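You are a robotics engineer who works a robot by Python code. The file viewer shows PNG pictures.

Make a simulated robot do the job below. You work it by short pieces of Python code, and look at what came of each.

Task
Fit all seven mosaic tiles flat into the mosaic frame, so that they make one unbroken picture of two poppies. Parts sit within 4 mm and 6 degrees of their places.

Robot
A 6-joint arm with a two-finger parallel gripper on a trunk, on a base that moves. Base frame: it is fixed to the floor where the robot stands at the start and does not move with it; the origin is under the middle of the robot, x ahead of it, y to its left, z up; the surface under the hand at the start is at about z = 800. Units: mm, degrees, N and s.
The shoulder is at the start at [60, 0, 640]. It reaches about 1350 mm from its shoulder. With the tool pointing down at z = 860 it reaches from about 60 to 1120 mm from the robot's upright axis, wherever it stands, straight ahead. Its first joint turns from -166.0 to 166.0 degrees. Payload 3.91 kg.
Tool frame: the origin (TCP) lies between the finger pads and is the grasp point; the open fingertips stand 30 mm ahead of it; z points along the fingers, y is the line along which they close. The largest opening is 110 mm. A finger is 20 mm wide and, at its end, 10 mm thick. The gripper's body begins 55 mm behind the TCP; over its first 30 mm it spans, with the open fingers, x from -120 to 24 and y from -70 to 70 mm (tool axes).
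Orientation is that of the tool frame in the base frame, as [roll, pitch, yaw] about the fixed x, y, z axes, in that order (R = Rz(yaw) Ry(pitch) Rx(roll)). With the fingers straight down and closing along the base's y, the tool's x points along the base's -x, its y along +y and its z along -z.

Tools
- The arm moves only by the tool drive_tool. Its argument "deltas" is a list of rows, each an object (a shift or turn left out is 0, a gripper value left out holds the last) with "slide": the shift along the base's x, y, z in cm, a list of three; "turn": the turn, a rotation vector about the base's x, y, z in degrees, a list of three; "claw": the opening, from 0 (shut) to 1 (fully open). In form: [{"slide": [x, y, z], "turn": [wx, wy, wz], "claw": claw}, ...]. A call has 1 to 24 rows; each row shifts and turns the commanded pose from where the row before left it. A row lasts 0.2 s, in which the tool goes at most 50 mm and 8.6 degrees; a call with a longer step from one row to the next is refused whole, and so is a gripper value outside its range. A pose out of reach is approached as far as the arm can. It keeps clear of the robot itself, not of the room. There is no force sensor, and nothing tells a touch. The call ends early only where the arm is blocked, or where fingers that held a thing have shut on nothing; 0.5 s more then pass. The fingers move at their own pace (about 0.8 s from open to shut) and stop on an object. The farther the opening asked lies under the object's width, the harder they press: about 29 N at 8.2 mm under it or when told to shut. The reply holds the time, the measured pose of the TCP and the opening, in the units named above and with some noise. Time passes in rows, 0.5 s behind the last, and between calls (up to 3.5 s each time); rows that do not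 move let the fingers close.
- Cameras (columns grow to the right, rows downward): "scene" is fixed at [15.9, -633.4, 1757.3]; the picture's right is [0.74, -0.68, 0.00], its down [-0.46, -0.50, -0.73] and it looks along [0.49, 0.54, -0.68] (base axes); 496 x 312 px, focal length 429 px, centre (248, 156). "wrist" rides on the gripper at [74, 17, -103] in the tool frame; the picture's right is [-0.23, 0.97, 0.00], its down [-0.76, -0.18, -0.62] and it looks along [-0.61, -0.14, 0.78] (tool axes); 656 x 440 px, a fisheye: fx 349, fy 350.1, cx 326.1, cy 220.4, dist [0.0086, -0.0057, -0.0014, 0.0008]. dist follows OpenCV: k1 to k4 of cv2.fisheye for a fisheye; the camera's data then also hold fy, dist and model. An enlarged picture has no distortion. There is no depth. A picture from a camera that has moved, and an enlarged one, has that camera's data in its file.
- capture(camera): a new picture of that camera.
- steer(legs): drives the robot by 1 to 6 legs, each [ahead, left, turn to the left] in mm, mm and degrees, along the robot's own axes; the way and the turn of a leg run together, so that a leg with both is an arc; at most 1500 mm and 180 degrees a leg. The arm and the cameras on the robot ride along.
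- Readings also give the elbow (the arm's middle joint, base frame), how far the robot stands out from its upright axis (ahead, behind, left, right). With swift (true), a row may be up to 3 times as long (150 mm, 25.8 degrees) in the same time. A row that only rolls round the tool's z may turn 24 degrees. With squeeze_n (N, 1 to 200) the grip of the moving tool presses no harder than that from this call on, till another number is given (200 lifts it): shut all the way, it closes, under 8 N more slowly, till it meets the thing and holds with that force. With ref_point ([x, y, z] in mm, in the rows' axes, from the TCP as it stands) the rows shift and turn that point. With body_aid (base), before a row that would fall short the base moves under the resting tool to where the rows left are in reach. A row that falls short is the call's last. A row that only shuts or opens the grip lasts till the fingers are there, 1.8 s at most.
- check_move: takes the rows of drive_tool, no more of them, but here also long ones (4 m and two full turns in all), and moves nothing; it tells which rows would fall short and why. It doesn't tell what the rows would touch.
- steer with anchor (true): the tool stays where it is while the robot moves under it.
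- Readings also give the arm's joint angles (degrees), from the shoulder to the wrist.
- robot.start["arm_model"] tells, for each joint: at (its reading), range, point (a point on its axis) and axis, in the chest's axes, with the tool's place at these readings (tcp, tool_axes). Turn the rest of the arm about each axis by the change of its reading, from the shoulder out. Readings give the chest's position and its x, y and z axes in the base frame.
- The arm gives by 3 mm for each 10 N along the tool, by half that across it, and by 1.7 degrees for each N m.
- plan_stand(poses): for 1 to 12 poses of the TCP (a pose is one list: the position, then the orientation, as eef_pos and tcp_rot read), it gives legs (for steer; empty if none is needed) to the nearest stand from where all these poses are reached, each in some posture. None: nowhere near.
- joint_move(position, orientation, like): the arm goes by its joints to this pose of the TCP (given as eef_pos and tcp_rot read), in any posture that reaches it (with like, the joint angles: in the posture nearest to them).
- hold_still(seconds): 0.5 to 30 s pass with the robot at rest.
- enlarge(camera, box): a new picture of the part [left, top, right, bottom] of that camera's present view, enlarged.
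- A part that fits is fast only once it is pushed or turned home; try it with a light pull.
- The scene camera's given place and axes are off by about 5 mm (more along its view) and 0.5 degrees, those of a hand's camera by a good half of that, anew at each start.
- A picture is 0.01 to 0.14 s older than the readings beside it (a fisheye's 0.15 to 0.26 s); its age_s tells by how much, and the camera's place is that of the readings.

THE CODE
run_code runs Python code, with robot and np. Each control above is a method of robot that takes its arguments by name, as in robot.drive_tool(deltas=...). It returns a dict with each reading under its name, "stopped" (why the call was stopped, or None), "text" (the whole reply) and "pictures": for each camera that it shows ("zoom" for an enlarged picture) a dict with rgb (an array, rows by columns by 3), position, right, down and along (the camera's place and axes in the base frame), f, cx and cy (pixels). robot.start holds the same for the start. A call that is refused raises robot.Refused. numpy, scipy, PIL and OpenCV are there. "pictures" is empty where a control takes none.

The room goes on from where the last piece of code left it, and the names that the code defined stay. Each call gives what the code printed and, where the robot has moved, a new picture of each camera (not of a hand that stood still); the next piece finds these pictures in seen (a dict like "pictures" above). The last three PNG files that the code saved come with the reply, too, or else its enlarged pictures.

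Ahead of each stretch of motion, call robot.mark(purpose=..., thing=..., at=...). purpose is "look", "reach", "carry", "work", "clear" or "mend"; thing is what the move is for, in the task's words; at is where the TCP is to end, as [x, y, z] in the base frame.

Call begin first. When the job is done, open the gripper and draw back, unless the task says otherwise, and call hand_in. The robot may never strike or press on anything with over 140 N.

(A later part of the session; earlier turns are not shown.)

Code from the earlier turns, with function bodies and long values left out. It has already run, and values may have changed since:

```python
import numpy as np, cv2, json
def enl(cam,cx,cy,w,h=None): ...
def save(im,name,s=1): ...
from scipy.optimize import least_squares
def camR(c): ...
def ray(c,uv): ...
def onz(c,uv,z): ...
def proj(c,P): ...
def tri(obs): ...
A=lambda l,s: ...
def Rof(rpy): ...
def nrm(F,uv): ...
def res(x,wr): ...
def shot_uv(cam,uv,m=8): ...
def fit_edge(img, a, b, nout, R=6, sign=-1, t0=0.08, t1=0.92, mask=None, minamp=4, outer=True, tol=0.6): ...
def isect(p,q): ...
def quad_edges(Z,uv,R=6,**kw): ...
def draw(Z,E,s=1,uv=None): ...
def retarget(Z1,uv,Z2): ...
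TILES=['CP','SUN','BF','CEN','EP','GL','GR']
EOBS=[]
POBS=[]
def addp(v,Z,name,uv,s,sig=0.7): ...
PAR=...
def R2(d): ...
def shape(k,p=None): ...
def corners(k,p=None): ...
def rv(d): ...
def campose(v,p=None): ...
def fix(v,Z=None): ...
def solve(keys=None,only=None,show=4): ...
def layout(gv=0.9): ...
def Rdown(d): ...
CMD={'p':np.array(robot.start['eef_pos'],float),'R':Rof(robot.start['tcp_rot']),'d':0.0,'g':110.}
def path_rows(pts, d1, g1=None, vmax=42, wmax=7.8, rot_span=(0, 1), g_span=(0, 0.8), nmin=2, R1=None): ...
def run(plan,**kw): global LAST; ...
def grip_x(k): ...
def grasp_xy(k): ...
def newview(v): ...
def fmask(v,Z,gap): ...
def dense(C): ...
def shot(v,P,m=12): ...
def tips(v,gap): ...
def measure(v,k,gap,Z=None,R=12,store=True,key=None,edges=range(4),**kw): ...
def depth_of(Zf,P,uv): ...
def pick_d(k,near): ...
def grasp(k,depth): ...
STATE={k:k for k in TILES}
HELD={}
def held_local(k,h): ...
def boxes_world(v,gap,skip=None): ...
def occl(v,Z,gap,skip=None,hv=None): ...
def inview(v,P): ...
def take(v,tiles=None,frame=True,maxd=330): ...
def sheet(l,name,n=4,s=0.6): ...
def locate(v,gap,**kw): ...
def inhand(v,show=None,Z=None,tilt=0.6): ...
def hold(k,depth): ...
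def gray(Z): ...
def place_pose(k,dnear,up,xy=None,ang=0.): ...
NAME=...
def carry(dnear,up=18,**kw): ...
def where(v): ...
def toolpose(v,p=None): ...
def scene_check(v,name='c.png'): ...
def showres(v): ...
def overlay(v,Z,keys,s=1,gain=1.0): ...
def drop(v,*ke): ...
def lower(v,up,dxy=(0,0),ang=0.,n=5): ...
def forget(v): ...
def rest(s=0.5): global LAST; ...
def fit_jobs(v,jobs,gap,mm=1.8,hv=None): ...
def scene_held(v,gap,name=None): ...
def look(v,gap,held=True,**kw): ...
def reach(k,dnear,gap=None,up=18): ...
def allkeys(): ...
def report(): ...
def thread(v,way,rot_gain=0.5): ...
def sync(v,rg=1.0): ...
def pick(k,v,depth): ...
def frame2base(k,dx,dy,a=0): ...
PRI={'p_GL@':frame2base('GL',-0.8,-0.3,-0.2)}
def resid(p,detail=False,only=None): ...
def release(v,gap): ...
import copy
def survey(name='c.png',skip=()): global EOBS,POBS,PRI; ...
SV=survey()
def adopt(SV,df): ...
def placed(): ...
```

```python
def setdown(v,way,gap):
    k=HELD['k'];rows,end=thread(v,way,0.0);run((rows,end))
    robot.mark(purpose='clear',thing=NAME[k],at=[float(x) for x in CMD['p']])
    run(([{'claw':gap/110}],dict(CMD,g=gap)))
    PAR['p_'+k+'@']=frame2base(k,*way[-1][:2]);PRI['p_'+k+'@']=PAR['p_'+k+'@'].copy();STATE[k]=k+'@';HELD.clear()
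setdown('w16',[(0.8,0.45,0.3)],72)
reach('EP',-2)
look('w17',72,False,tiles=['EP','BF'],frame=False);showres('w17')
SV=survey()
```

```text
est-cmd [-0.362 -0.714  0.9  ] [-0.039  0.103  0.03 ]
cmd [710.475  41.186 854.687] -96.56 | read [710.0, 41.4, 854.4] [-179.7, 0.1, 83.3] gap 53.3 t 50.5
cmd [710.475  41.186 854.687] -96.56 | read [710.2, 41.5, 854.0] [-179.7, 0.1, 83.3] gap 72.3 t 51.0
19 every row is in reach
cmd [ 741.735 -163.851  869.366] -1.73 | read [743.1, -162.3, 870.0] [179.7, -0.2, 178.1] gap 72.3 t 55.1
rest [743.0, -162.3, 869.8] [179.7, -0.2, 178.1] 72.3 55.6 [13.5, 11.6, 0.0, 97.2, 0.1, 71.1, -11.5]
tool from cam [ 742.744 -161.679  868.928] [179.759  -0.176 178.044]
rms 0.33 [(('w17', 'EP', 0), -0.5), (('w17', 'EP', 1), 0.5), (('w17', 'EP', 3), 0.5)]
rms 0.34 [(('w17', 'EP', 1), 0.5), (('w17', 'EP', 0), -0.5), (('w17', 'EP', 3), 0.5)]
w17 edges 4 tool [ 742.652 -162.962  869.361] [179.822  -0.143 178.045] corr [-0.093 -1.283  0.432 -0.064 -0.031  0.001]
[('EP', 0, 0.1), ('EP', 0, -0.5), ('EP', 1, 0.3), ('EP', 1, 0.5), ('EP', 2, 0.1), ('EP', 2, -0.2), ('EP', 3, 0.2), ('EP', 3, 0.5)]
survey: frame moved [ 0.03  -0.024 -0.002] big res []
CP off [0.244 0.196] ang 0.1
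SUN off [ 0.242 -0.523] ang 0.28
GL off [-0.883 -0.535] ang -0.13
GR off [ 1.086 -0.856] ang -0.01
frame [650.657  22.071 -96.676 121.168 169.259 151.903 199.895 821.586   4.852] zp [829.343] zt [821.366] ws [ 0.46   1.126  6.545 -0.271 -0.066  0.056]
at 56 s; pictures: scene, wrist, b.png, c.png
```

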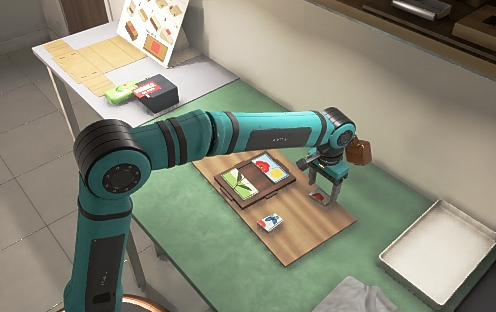

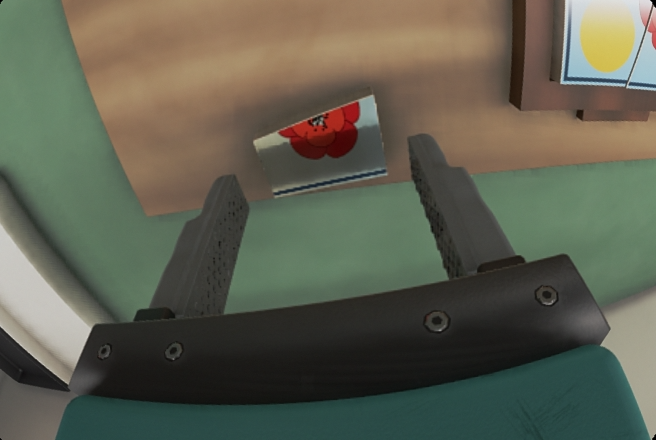

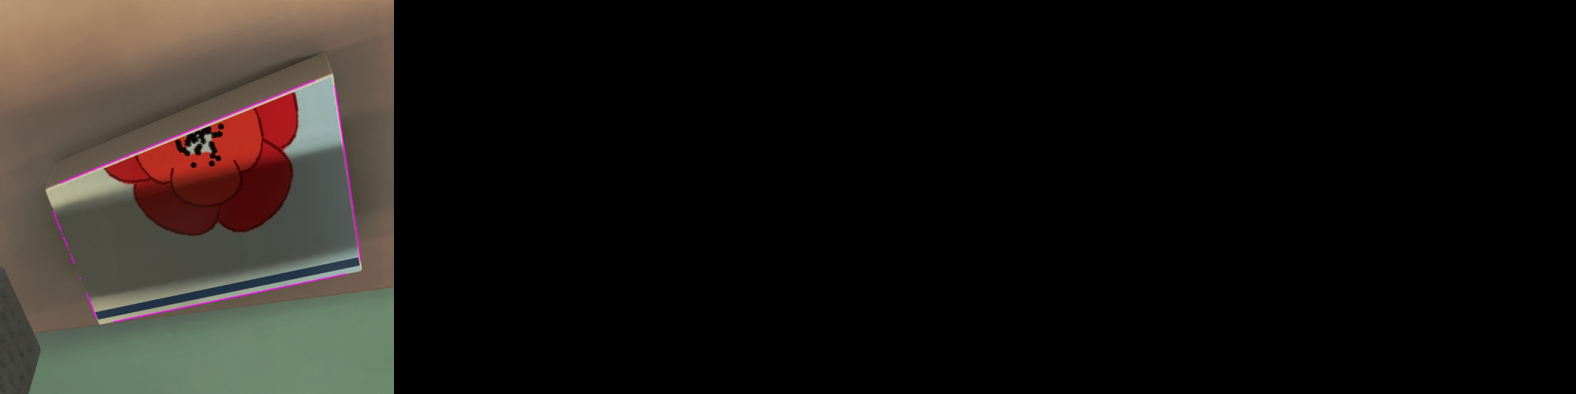

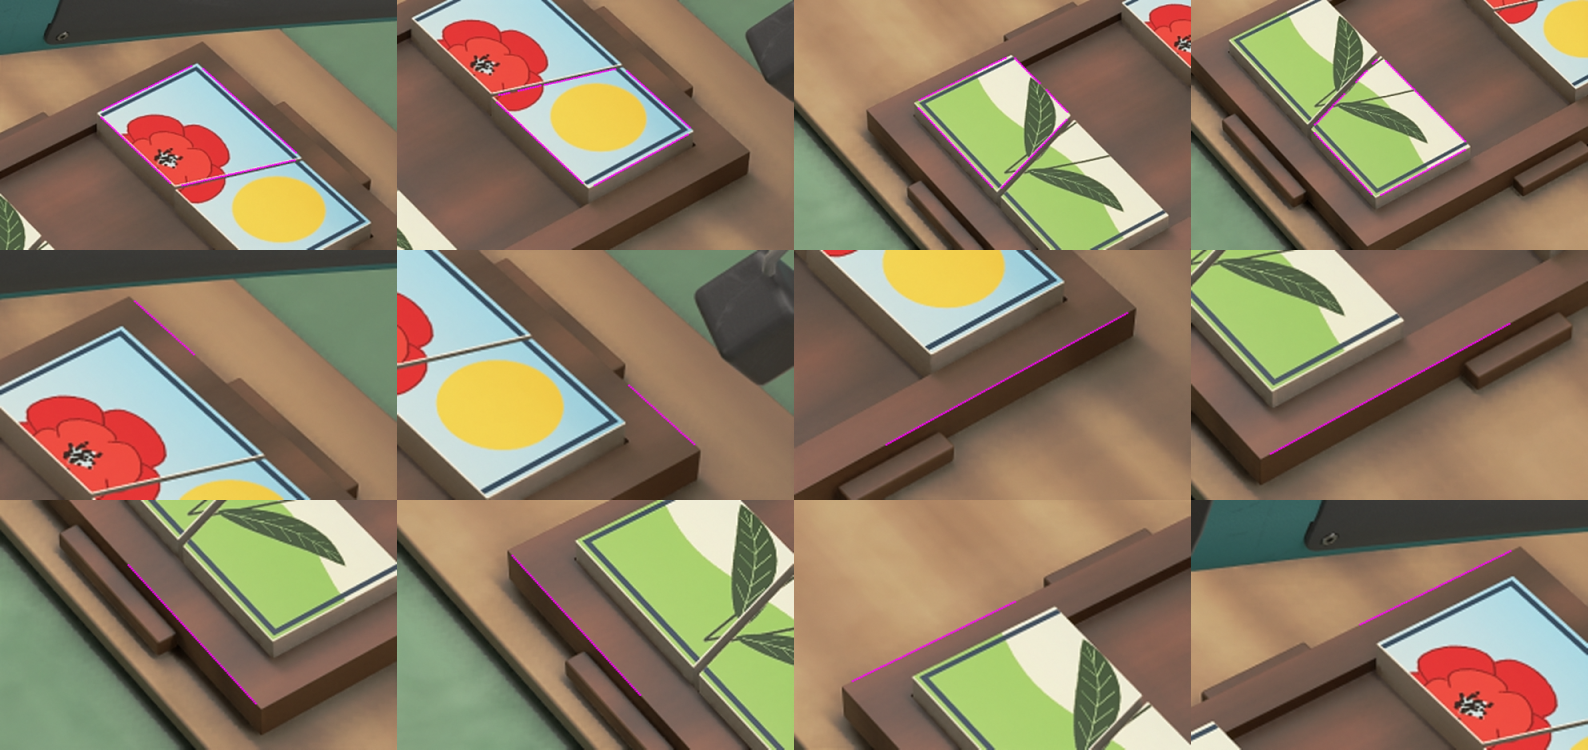

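```python
SV['SUN']=np.array([0.33,-0.46,0.27]);SV['GL']=np.array([-0.82,-0.54,-0.13]);adopt(SV,[0,0,0])
def gaps(v):
    t,R=toolpose(v);k=HELD['k'];f=PAR['frame'];P=held_local(k,HELD['h']);P=(P+[0,0,12.5])@R.T+t
    tof=lambda X:(X[:,:2]-f[:2])@R2(f[2]);Q=tof(P);o={}
    for n in placed():
        N=tof(corners(n+'@'));best=-1e9
        for X,Y in((Q,N),(N,Q)):
            for i in range(4):
                e=X[(i+1)%4]-X[i];e=e/np.linalg.norm(e);best=max(best,((Y-X[i])@[-e[1],e[0]]).min())
        if best<8:o[n]=round(float(best),2)
    print('gaps',o,'wallL',round(Q[:,0].min()+f[3]/2,2),'wallR',round(f[3]/2-Q[:,0].max(),2),'tips above tiles',round(t[2]-30-PAR['zp'][0],2))
pick('EP','w17',4.5)
carry(-97,17,xy=layout()['EP']+[-0.3,-0.65])
look('w18',58,tiles=placed());showres('w18');gaps('w18')
```

```text
est-cmd [ 0.916  0.888 -0.005] [ 0.182  0.137 -0.223]
cmd [ 741.735 -163.851  846.866] -1.73 | read [742.0, -162.5, 846.5] [-179.9, 0.0, 178.5] gap 57.4 t 57.9
tool from cam [ 741.814 -162.353  845.952] [-179.906   -0.057  178.485]
in hand EP [ 0.771 -0.033 24.615 -0.109 -0.012  0.187] depth 5.39 maxres 0.2 6
18 every row is in reach
cmd [644.71  -18.738 870.958] -96.49 | read [643.8, -17.6, 871.7] [-179.8, 0.2, 84.0] gap 57.4 t 61.8
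rest [643.8, -17.6, 871.6] [-179.8, 0.2, 84.0] 57.4 62.3 [1.7, 0.7, 0.0, 110.2, -0.2, 69.1, 94.4]
tool from cam [644.145 -18.039 872.008] [-179.746    0.225   83.913]
in hand EP [ 0.711  0.008 24.651  0.021 -0.094  0.248] depth 5.35 maxres 0.2 6
rms 0.42 [(('w18', 'CP@', 1), 1.3), (('w18', 'SUN@', 0), 0.8), (('w18', 'FO', 1), -0.7)]
rms 0.45 [(('w18', 'CP@', 1), 1.6), (('w18', 'SUN@', 0), 0.8), (('w18', 'FO', 1), -0.7)]
w18 edges 18 tool [643.575 -18.725 872.071] [-179.771    0.182   83.931] corr [-0.57  -0.686  0.063  0.04  -0.029  0.018]
held tile in frame [40.732 -2.357] off [-0.041 -1.84 ] above place 18.07 rot [-0.248 -0.278  0.357]
scene: held edges outward of prediction [(1, array([-0.2 , -0.33])), (3, array([0.49, 0.4 ]))]
[('CP@', 0, 0.4), ('CP@', 0, 0.2), ('CP@', 1, 0.2), ('CP@', 1, 1.6), ('CP@', 2, 0.0), ('CP@', 2, -0.2), ('SUN@', 0, 0.8), ('SUN@', 0, 0.3), ('SUN@', 1, 0.1), ('SUN@', 1, 0.0), ('SUN@', 2, 0.7), ('SUN@', 2, 0.5), ('SUN@', 3, 0.7), ('SUN@', 3, -0.1), ('GL@', 0, 0.0), ('GL@', 0, 0.4), ('GL@', 1, 0.2), ('GL@', 1, 0.1), ('GL@', 2, 0.2), ('GL@', 2, 0.3), ('GL@', 3, -0.5), ('GL@', 3, -0.3), ('GR@', 0, -0.0), ('GR@', 0, 0.3), ('GR@', 2, 0.4), ('GR@', 2, 0.5), ('GR@', 3, 0.6), ('GR@', 3, 0.5), ('FO', 0, -0.1), ('FO', 0, -0.3), ('FO', 1, -0.4), ('FO', 1, -0.7), ('FO', 2, -0.2), ('FO', 2, -0.1), ('FO', 2, -0.2), ('FO', 2, -0.2)]
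gaps {'SUN': 2.8, 'GR': 0.27} wallL 78.02 wallR 0.89 tips above tiles 12.73
at 62 s; pictures: scene, wrist, a.png, b.png, c.png
```

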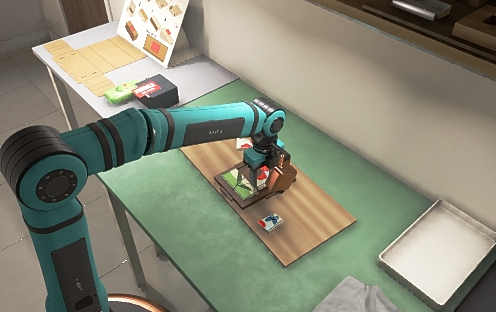

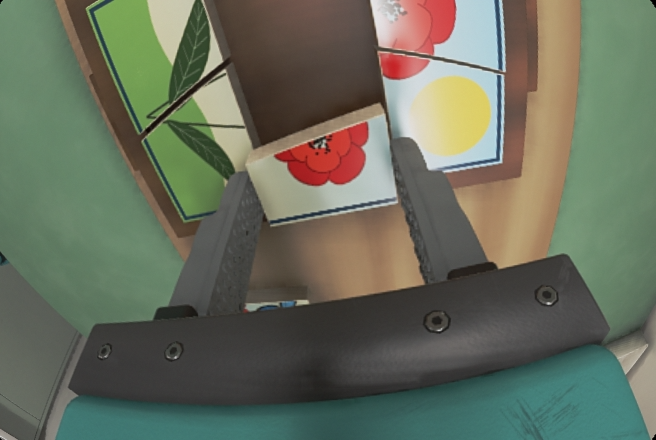

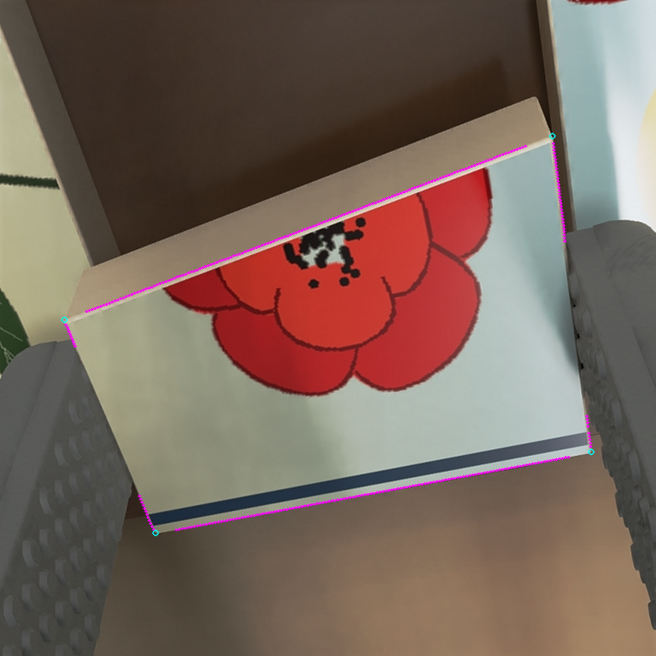

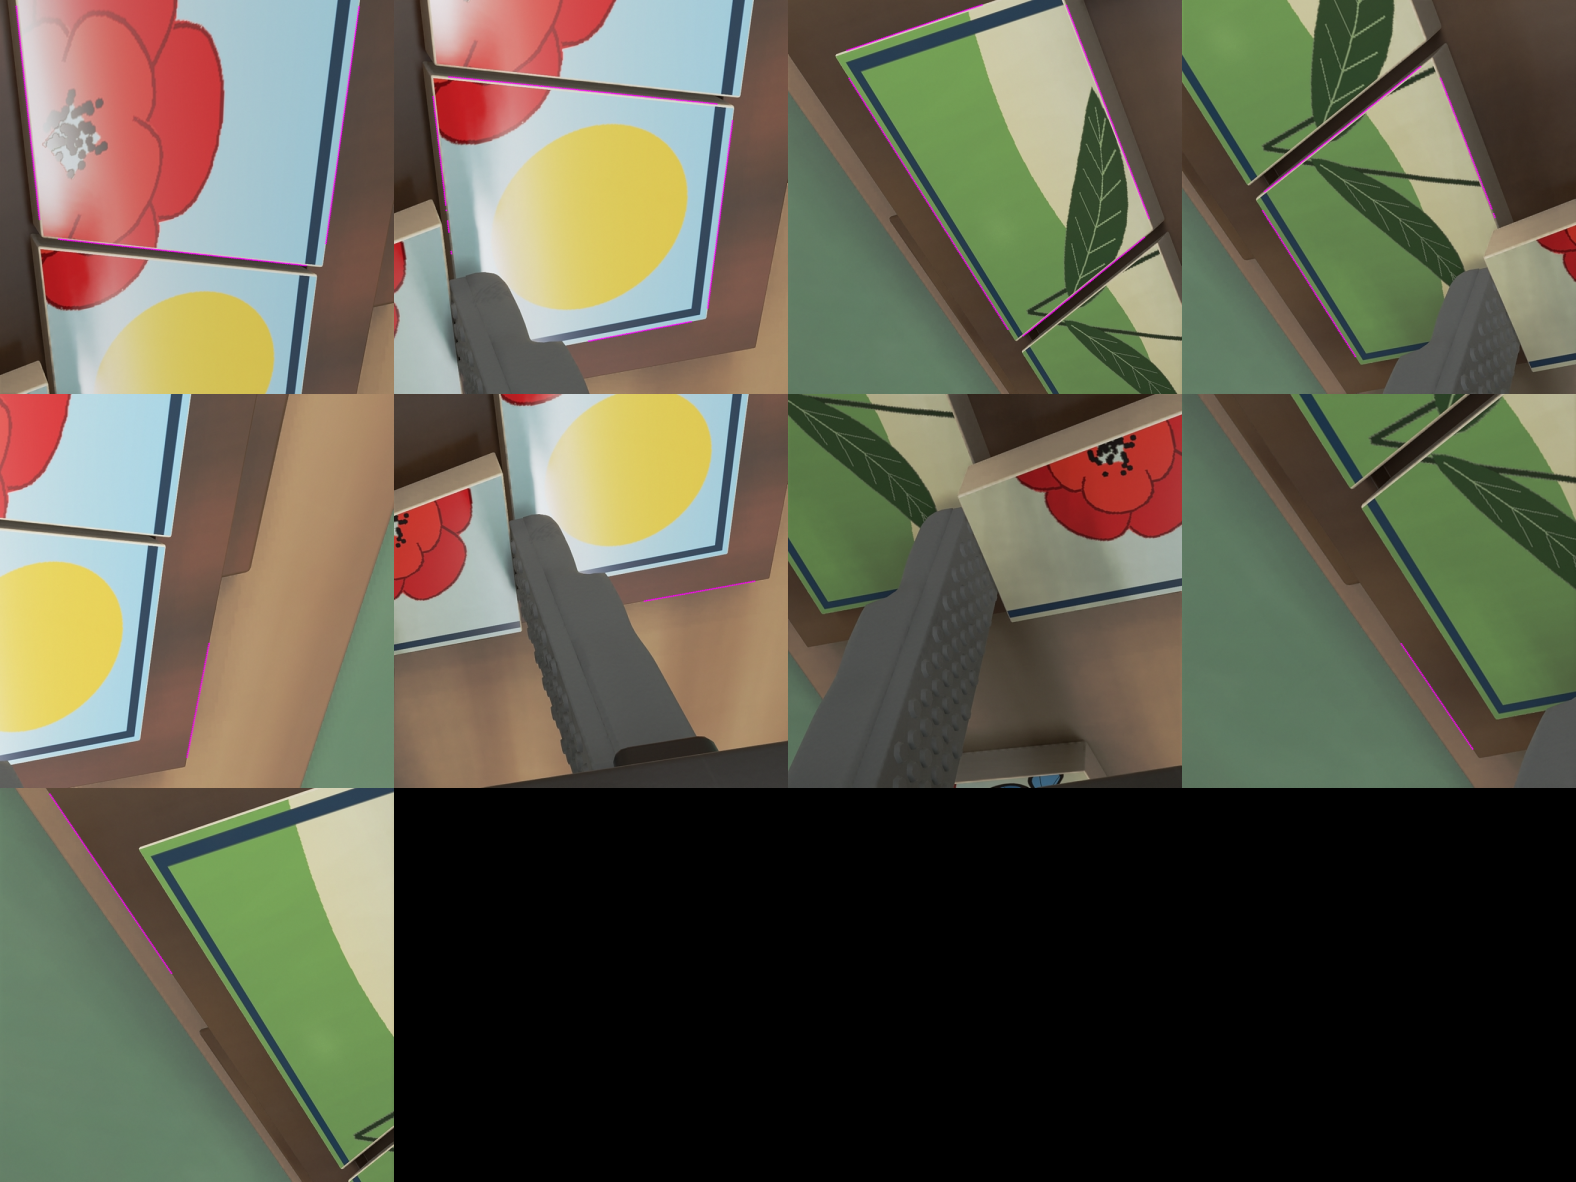

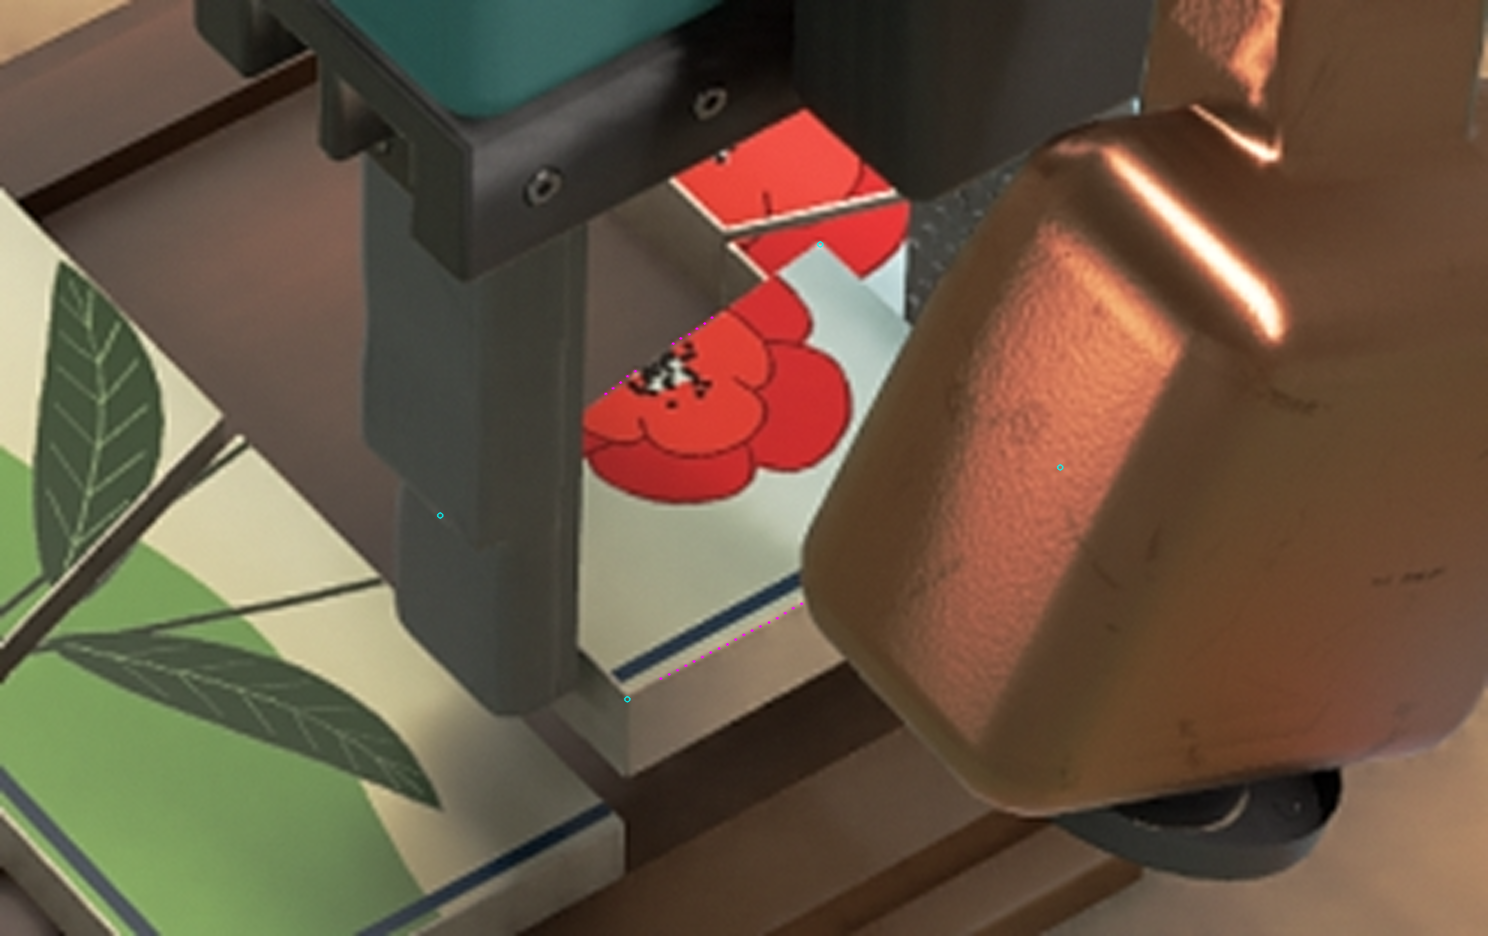

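```python
run(thread('w18',[(-0.2,-1.0,16.2),(-0.2,-0.75,14.0)]))
look('w19',58,tiles=placed());gaps('w19')
```

```text
est-cmd [-1.135  0.012  1.113] [-0.156  0.248  0.417]
cmd [644.565 -18.761 867.994] -96.25 | read [644.3, -18.2, 868.3] [179.9, -0.3, 83.4] gap 57.4 t 63.1
rest [644.2, -18.1, 868.2] [179.9, -0.3, 83.4] 57.4 63.6 [1.9, 0.9, 0.0, 110.5, 0.3, 68.4, 94.6]
tool from cam [644.547 -18.388 867.961] [179.952  -0.246  83.404]
in hand EP [ 0.668 -0.023 24.713 -0.05  -0.13   0.212] depth 5.29 maxres 0.3 6
rms 0.44 [(('w19', 'CP@', 1), 1.4), (('w19', 'SUN@', 3), 0.9), (('w19', 'SUN@', 1), -0.7)]
rms 0.47 [(('w19', 'CP@', 1), 1.7), (('w19', 'SUN@', 3), 0.9), (('w19', 'SUN@', 1), -0.7)]
w19 edges 18 tool [645.009 -19.224 867.635] [179.984  -0.23   83.432] corr [ 0.462 -0.837 -0.326 -0.012  0.034  0.028]
held tile in frame [40.925 -0.797] off [ 0.152 -0.279] above place 13.58 rot [ 0.065  0.1   -0.106]
scene: held edges outward of prediction [(1, array([-0.32, -0.43])), (3, array([0.51, 0.55]))]
gaps {'SUN': 1.06, 'GR': 1.95} wallL 78.35 wallR 0.96 tips above tiles 8.29
at 64 s; pictures: scene, wrist, a.png, b.png, c.png
```

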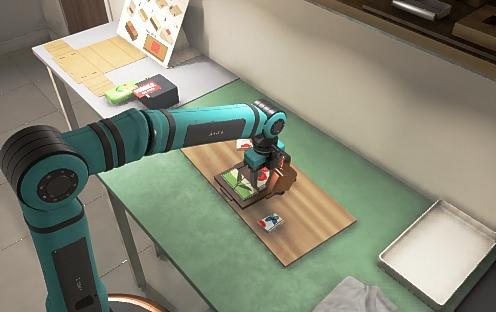

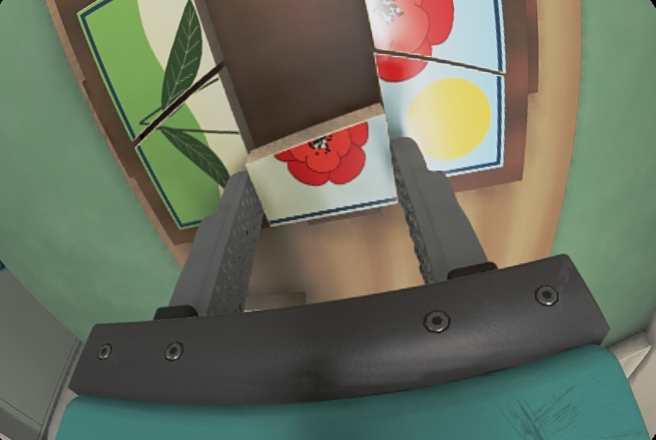

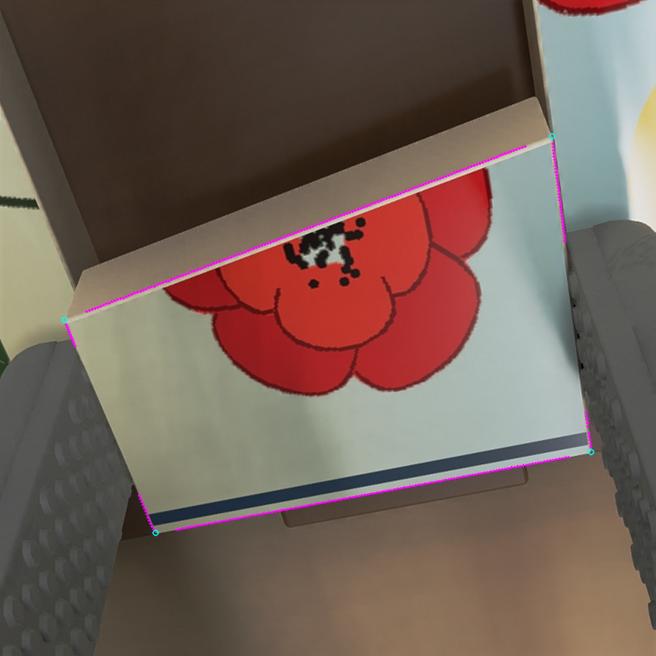

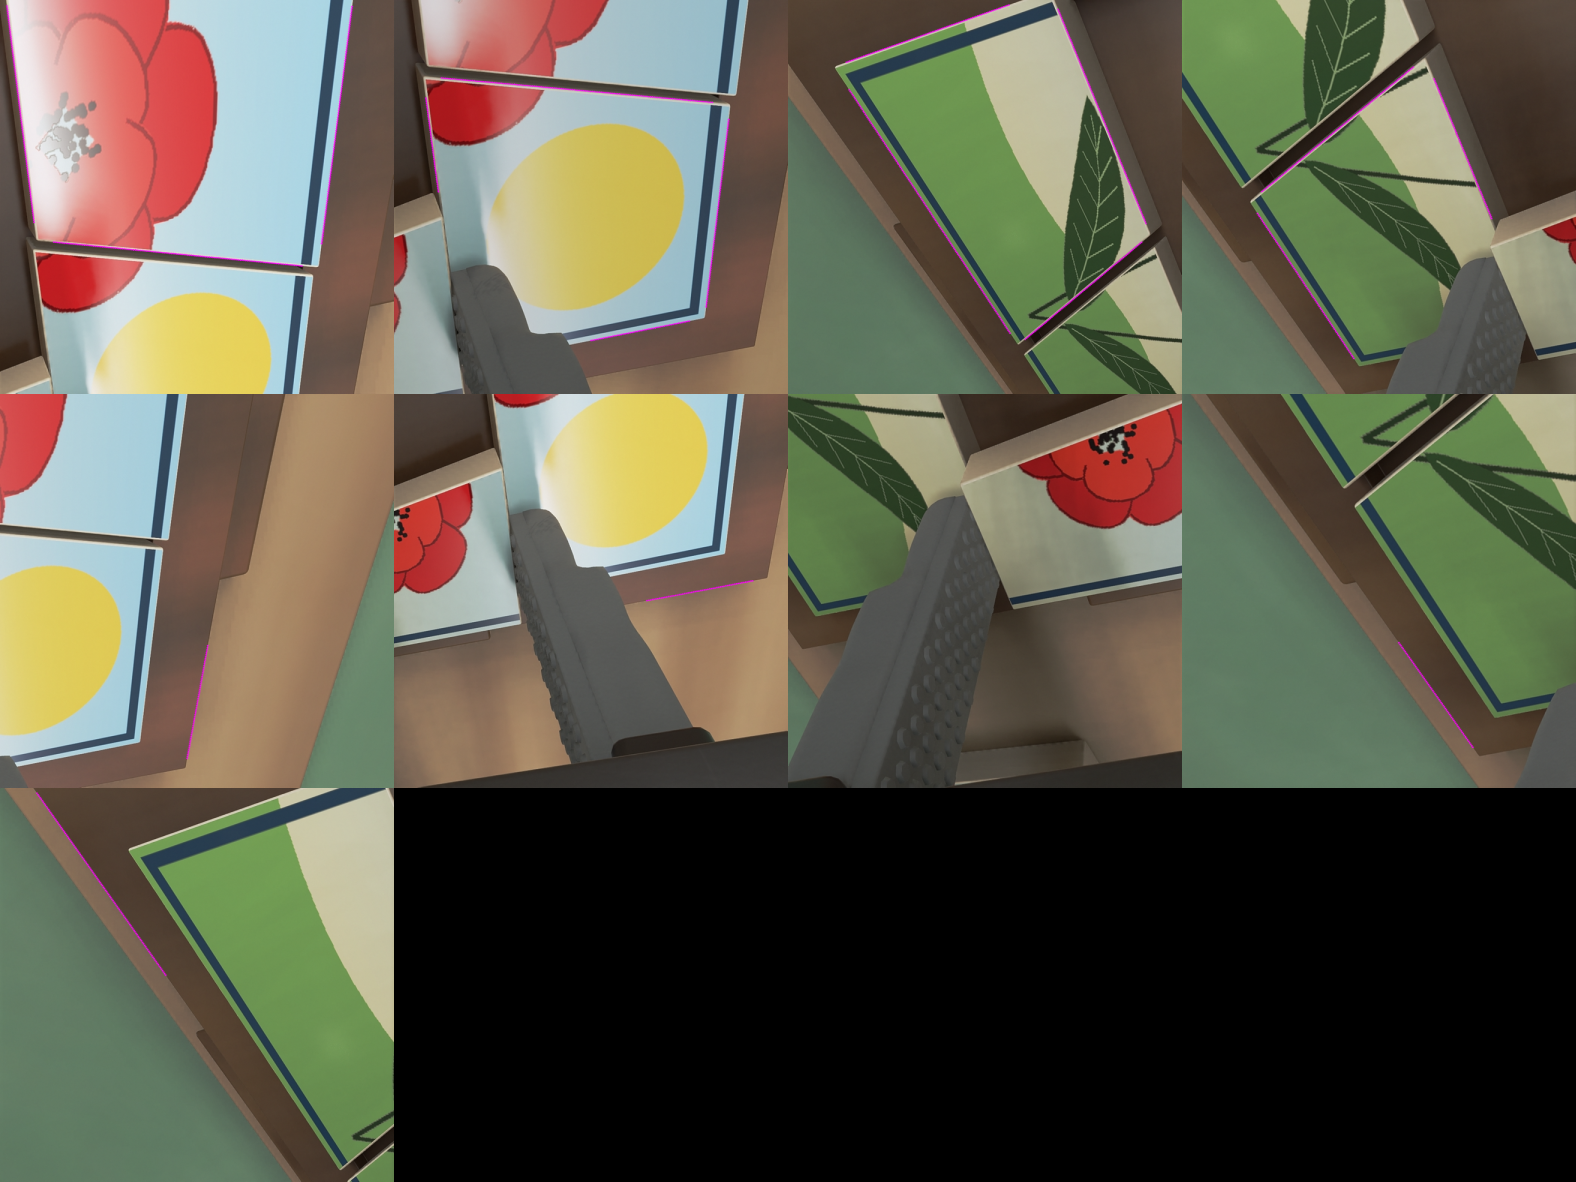

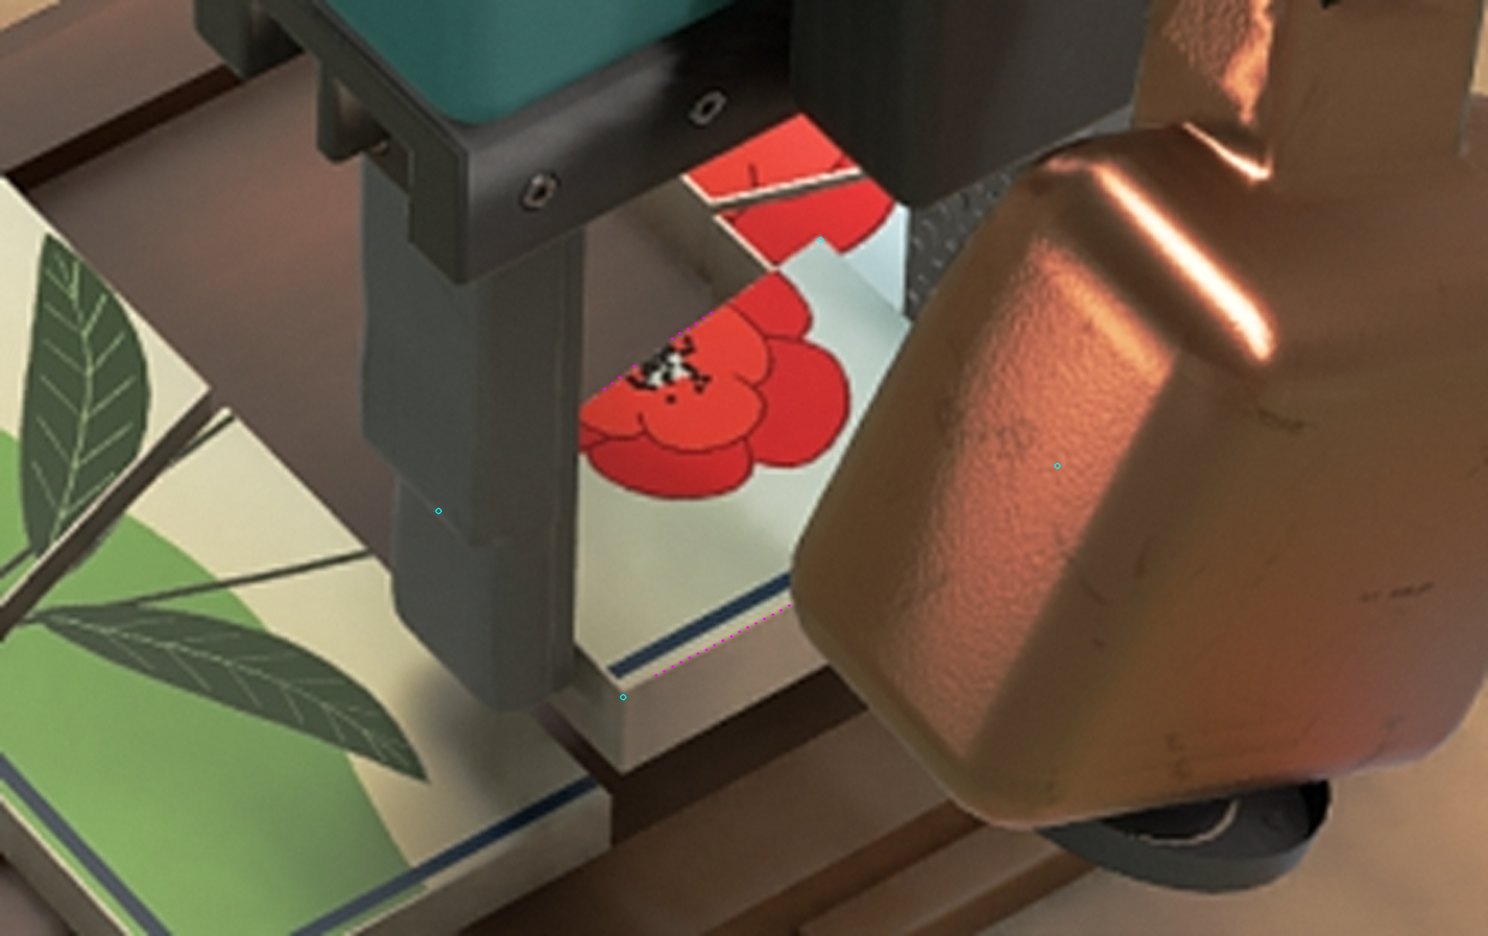

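```python
run(thread('w19',[(0.1,-0.4,11.8),(0.1,-0.4,9.3),(0.05,-0.35,7.2),(0.05,-0.3,6.0)],0.0))
look('w20',58,tiles=placed());gaps('w20')
```

```text
est-cmd [ 0.443 -0.463 -0.359] [ 0.305 -0.165 -0.321]
cmd [645.019 -19.023 860.056] -96.57 | read [642.2, -17.3, 860.4] [179.9, -0.3, 83.4] gap 57.4 t 64.7
rest [642.2, -17.2, 860.4] [179.9, -0.3, 83.4] 57.4 65.2 [1.9, 1.1, 0.0, 111.2, 0.3, 67.6, 94.6]
tool from cam [643.964 -18.164 859.953] [179.955  -0.259  83.354]
in hand EP [ 0.639  0.005 24.76   0.05  -0.161  0.28 ] depth 5.24 maxres 0.5 6
rms 0.36 [(('w20', 'CP@', 1), 1.1), (('w20', 'SUN@', 0), 0.7), (('w20', 'SUN@', 2), 0.7)]
rms 0.38 [(('w20', 'CP@', 1), 1.3), (('w20', 'SUN@', 0), 0.8), (('w20', 'SUN@', 2), 0.7)]
w20 edges 19 tool [644.461 -19.498 860.066] [179.987  -0.211  83.437] corr [ 0.498 -1.334  0.113 -0.044  0.037  0.083]
held tile in frame [41.298 -1.281] off [ 0.525 -0.763] above place 5.97 rot [-0.038  0.05  -0.17 ]
scene: held edges outward of prediction [(1, array([-0.3 , -0.44])), (3, array([0.6 , 0.62]))]
gaps {'SUN': 1.52, 'GR': 1.44} wallL 78.76 wallR 0.55 tips above tiles 0.72
at 65 s; pictures: scene, wrist, a.png, b.png, c.png
```

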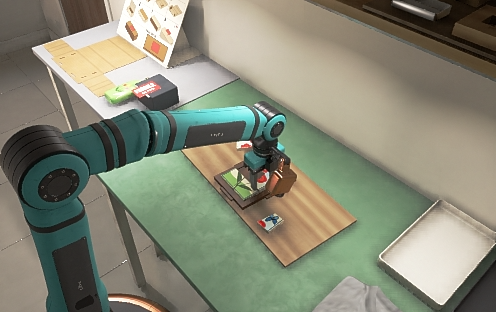

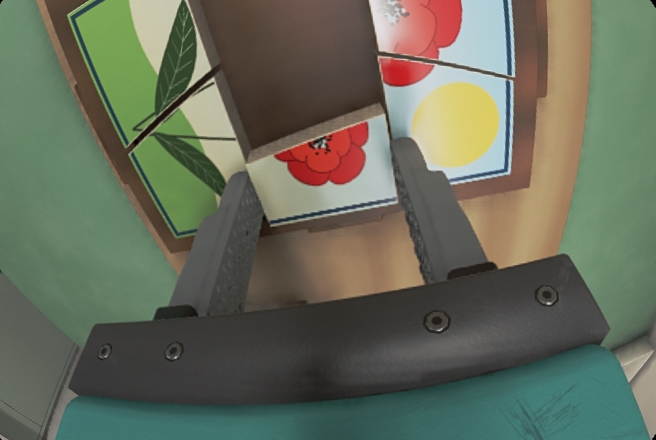

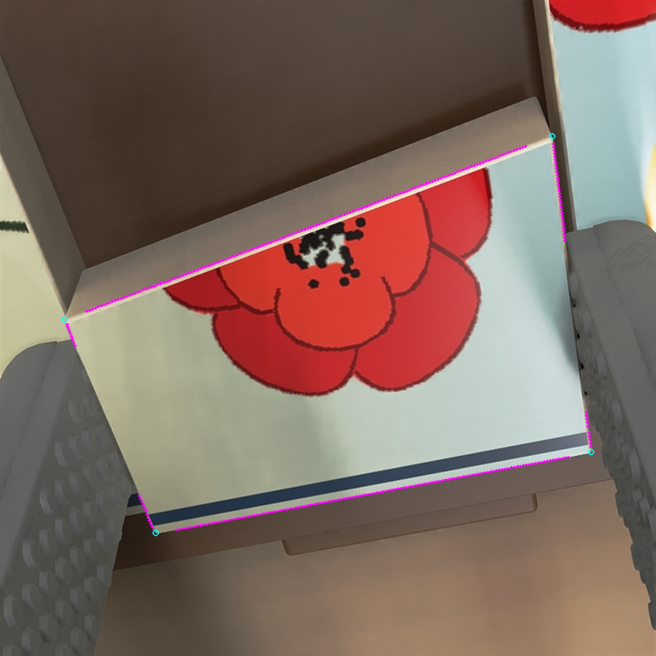

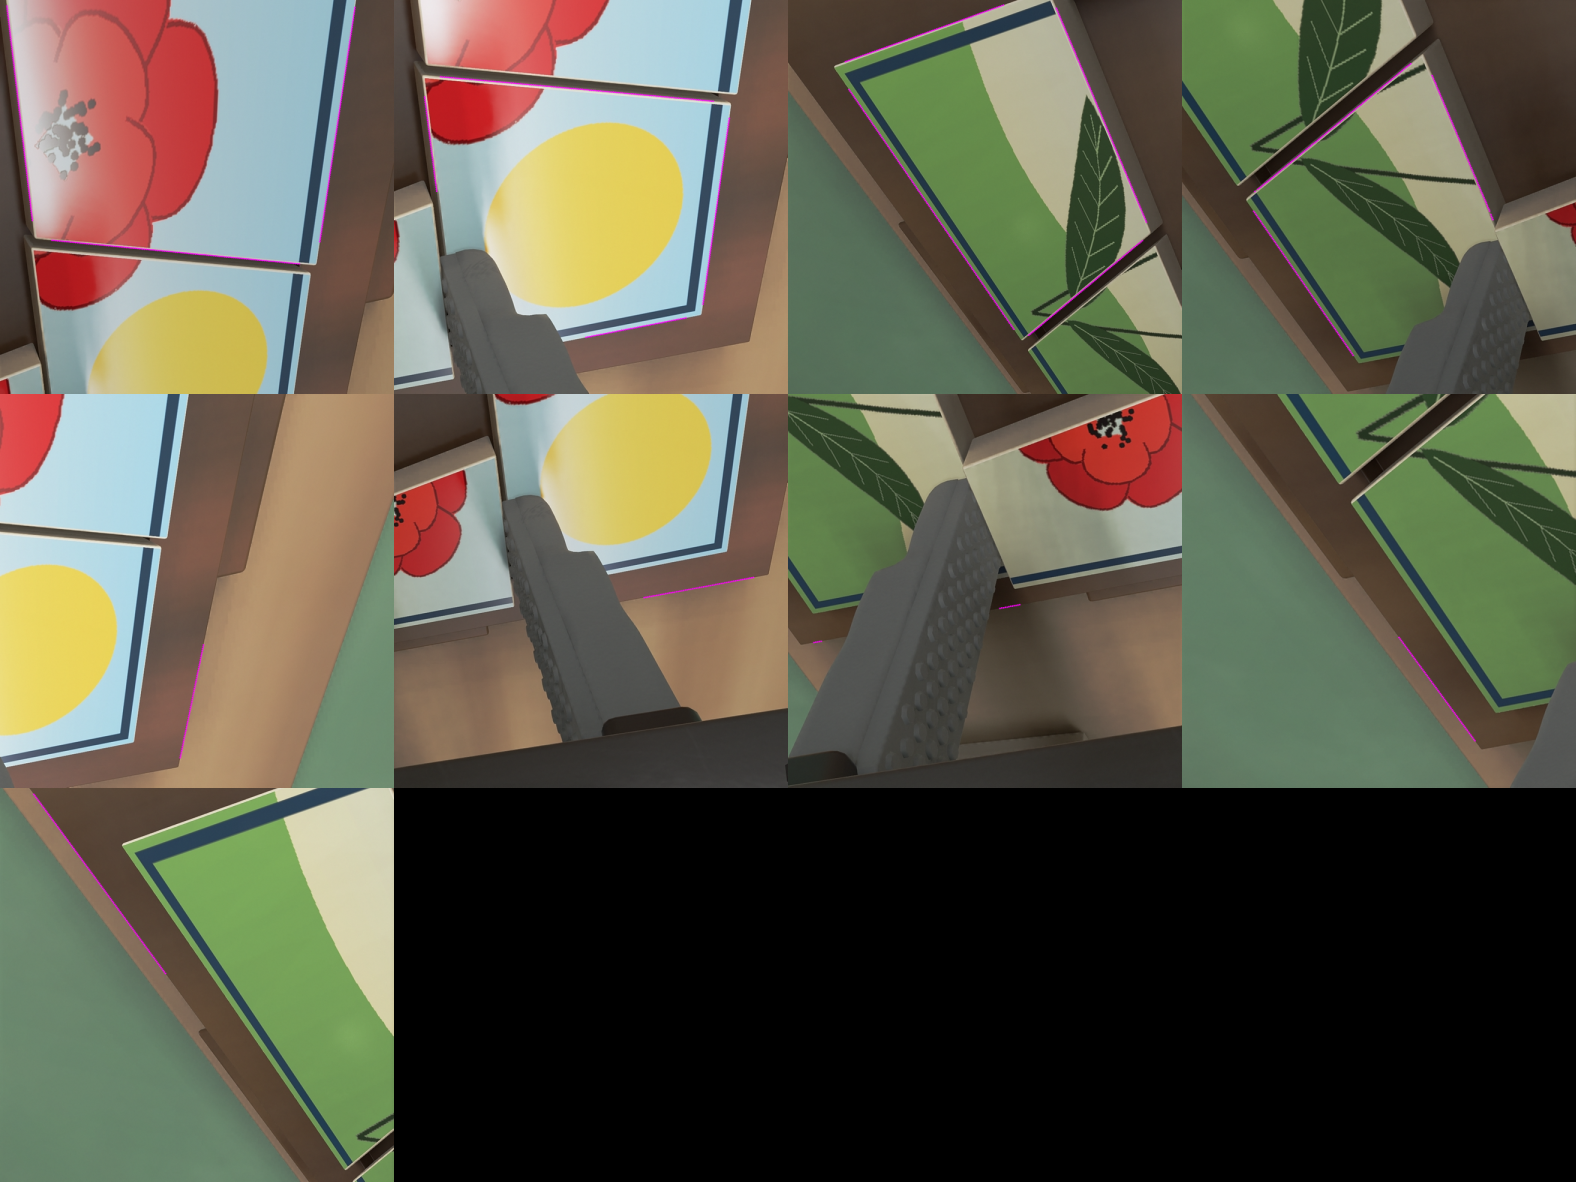

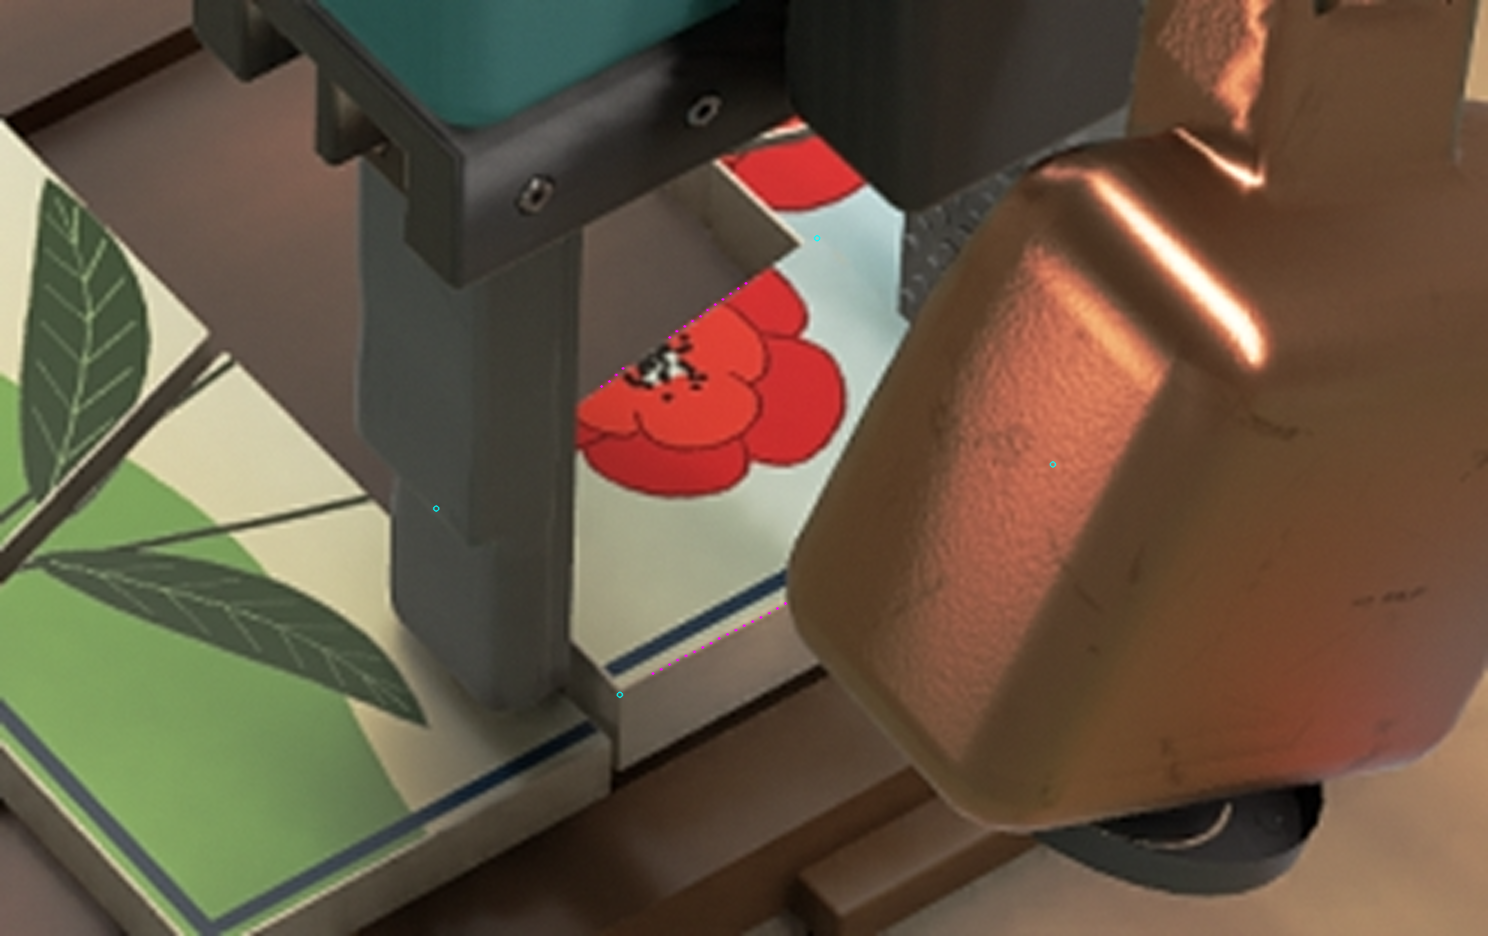

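```python
setdown('w20',[(-0.05,-0.6,5.9)],66)
def seated(v,k):
    rest();newview(v)
    out=locate(v,CMD['g'],tiles=[n for n in placed() if n!=k])
    j=take(v,tiles=[k],frame=False)
    for mm in(1.2,0.6):
        o=fit_jobs(v,j,CMD['g'],mm);solve(['p_'+k+'@'],only=lambda a,b:a==v and b==k+'@')
    report();save(overlay(v,j[0][0],[k+'@'],1.5,1.2),'a.png')
    Z=shot('scene',corners(k+'@'),10);save(overlay('scene',Z,[k+'@'],3),'c.png')
seated('w21','EP')
```

```text
est-cmd [-0.557 -0.475  0.01 ] [-0.019  0.005  0.005]
cmd [644.708 -18.857 860.003] -96.56 | read [642.2, -17.1, 860.4] [179.9, -0.3, 83.4] gap 57.4 t 65.6
cmd [644.708 -18.857 860.003] -96.56 | read [645.2, -19.0, 859.9] [179.8, -0.2, 83.4] gap 66.4 t 66.3
rest [645.4, -19.0, 860.0] [179.8, 0.1, 83.4] 66.3 66.8 [1.8, 1.1, 0.0, 111.1, 0.0, 67.5, 94.8]
tool from cam [645.673 -18.927 859.753] [179.883   0.07   83.399]
rms 0.77 [(('w21', 'SUN@', 2), 2.6), (('w21', 'SUN@', 2), 2.0), (('w21', 'GR@', 2), 1.5)]
rms 0.77 [(('w21', 'SUN@', 2), 2.6), (('w21', 'SUN@', 2), 2.0), (('w21', 'GR@', 2), 1.5)]
w21 edges 19 tool [645.232 -18.641 859.945] [179.894  -0.023  83.413] corr [-0.441  0.286  0.191  0.093  0.001  0.014]
rms 0.49 [(('w21', 'EP@', 0), 0.6), (('w21', 'EP@', 1), 0.6), (('w21', 'EP@', 2), 0.5), (('w21', 'EP@', 2), 0.5)]
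rms 0.49 [(('w21', 'EP@', 0), 0.6), (('w21', 'EP@', 2), 0.6), (('w21', 'EP@', 1), 0.6), (('w21', 'EP@', 2), 0.5)]
CP off [0.244 0.196] ang 0.1
SUN off [ 0.33 -0.46] ang 0.27
EP off [-0.085 -0.676] ang -0.1
GL off [-0.82 -0.54] ang -0.13
GR off [ 1.086 -0.856] ang -0.01
frame [650.627  22.095 -96.674 121.168 169.259 151.903 199.895 821.586   4.852] zp [829.343] zt [821.366] ws [ 0.46   1.126  6.545 -0.271 -0.066  0.056]
at 67 s; pictures: scene, wrist, a.png, c.png
```

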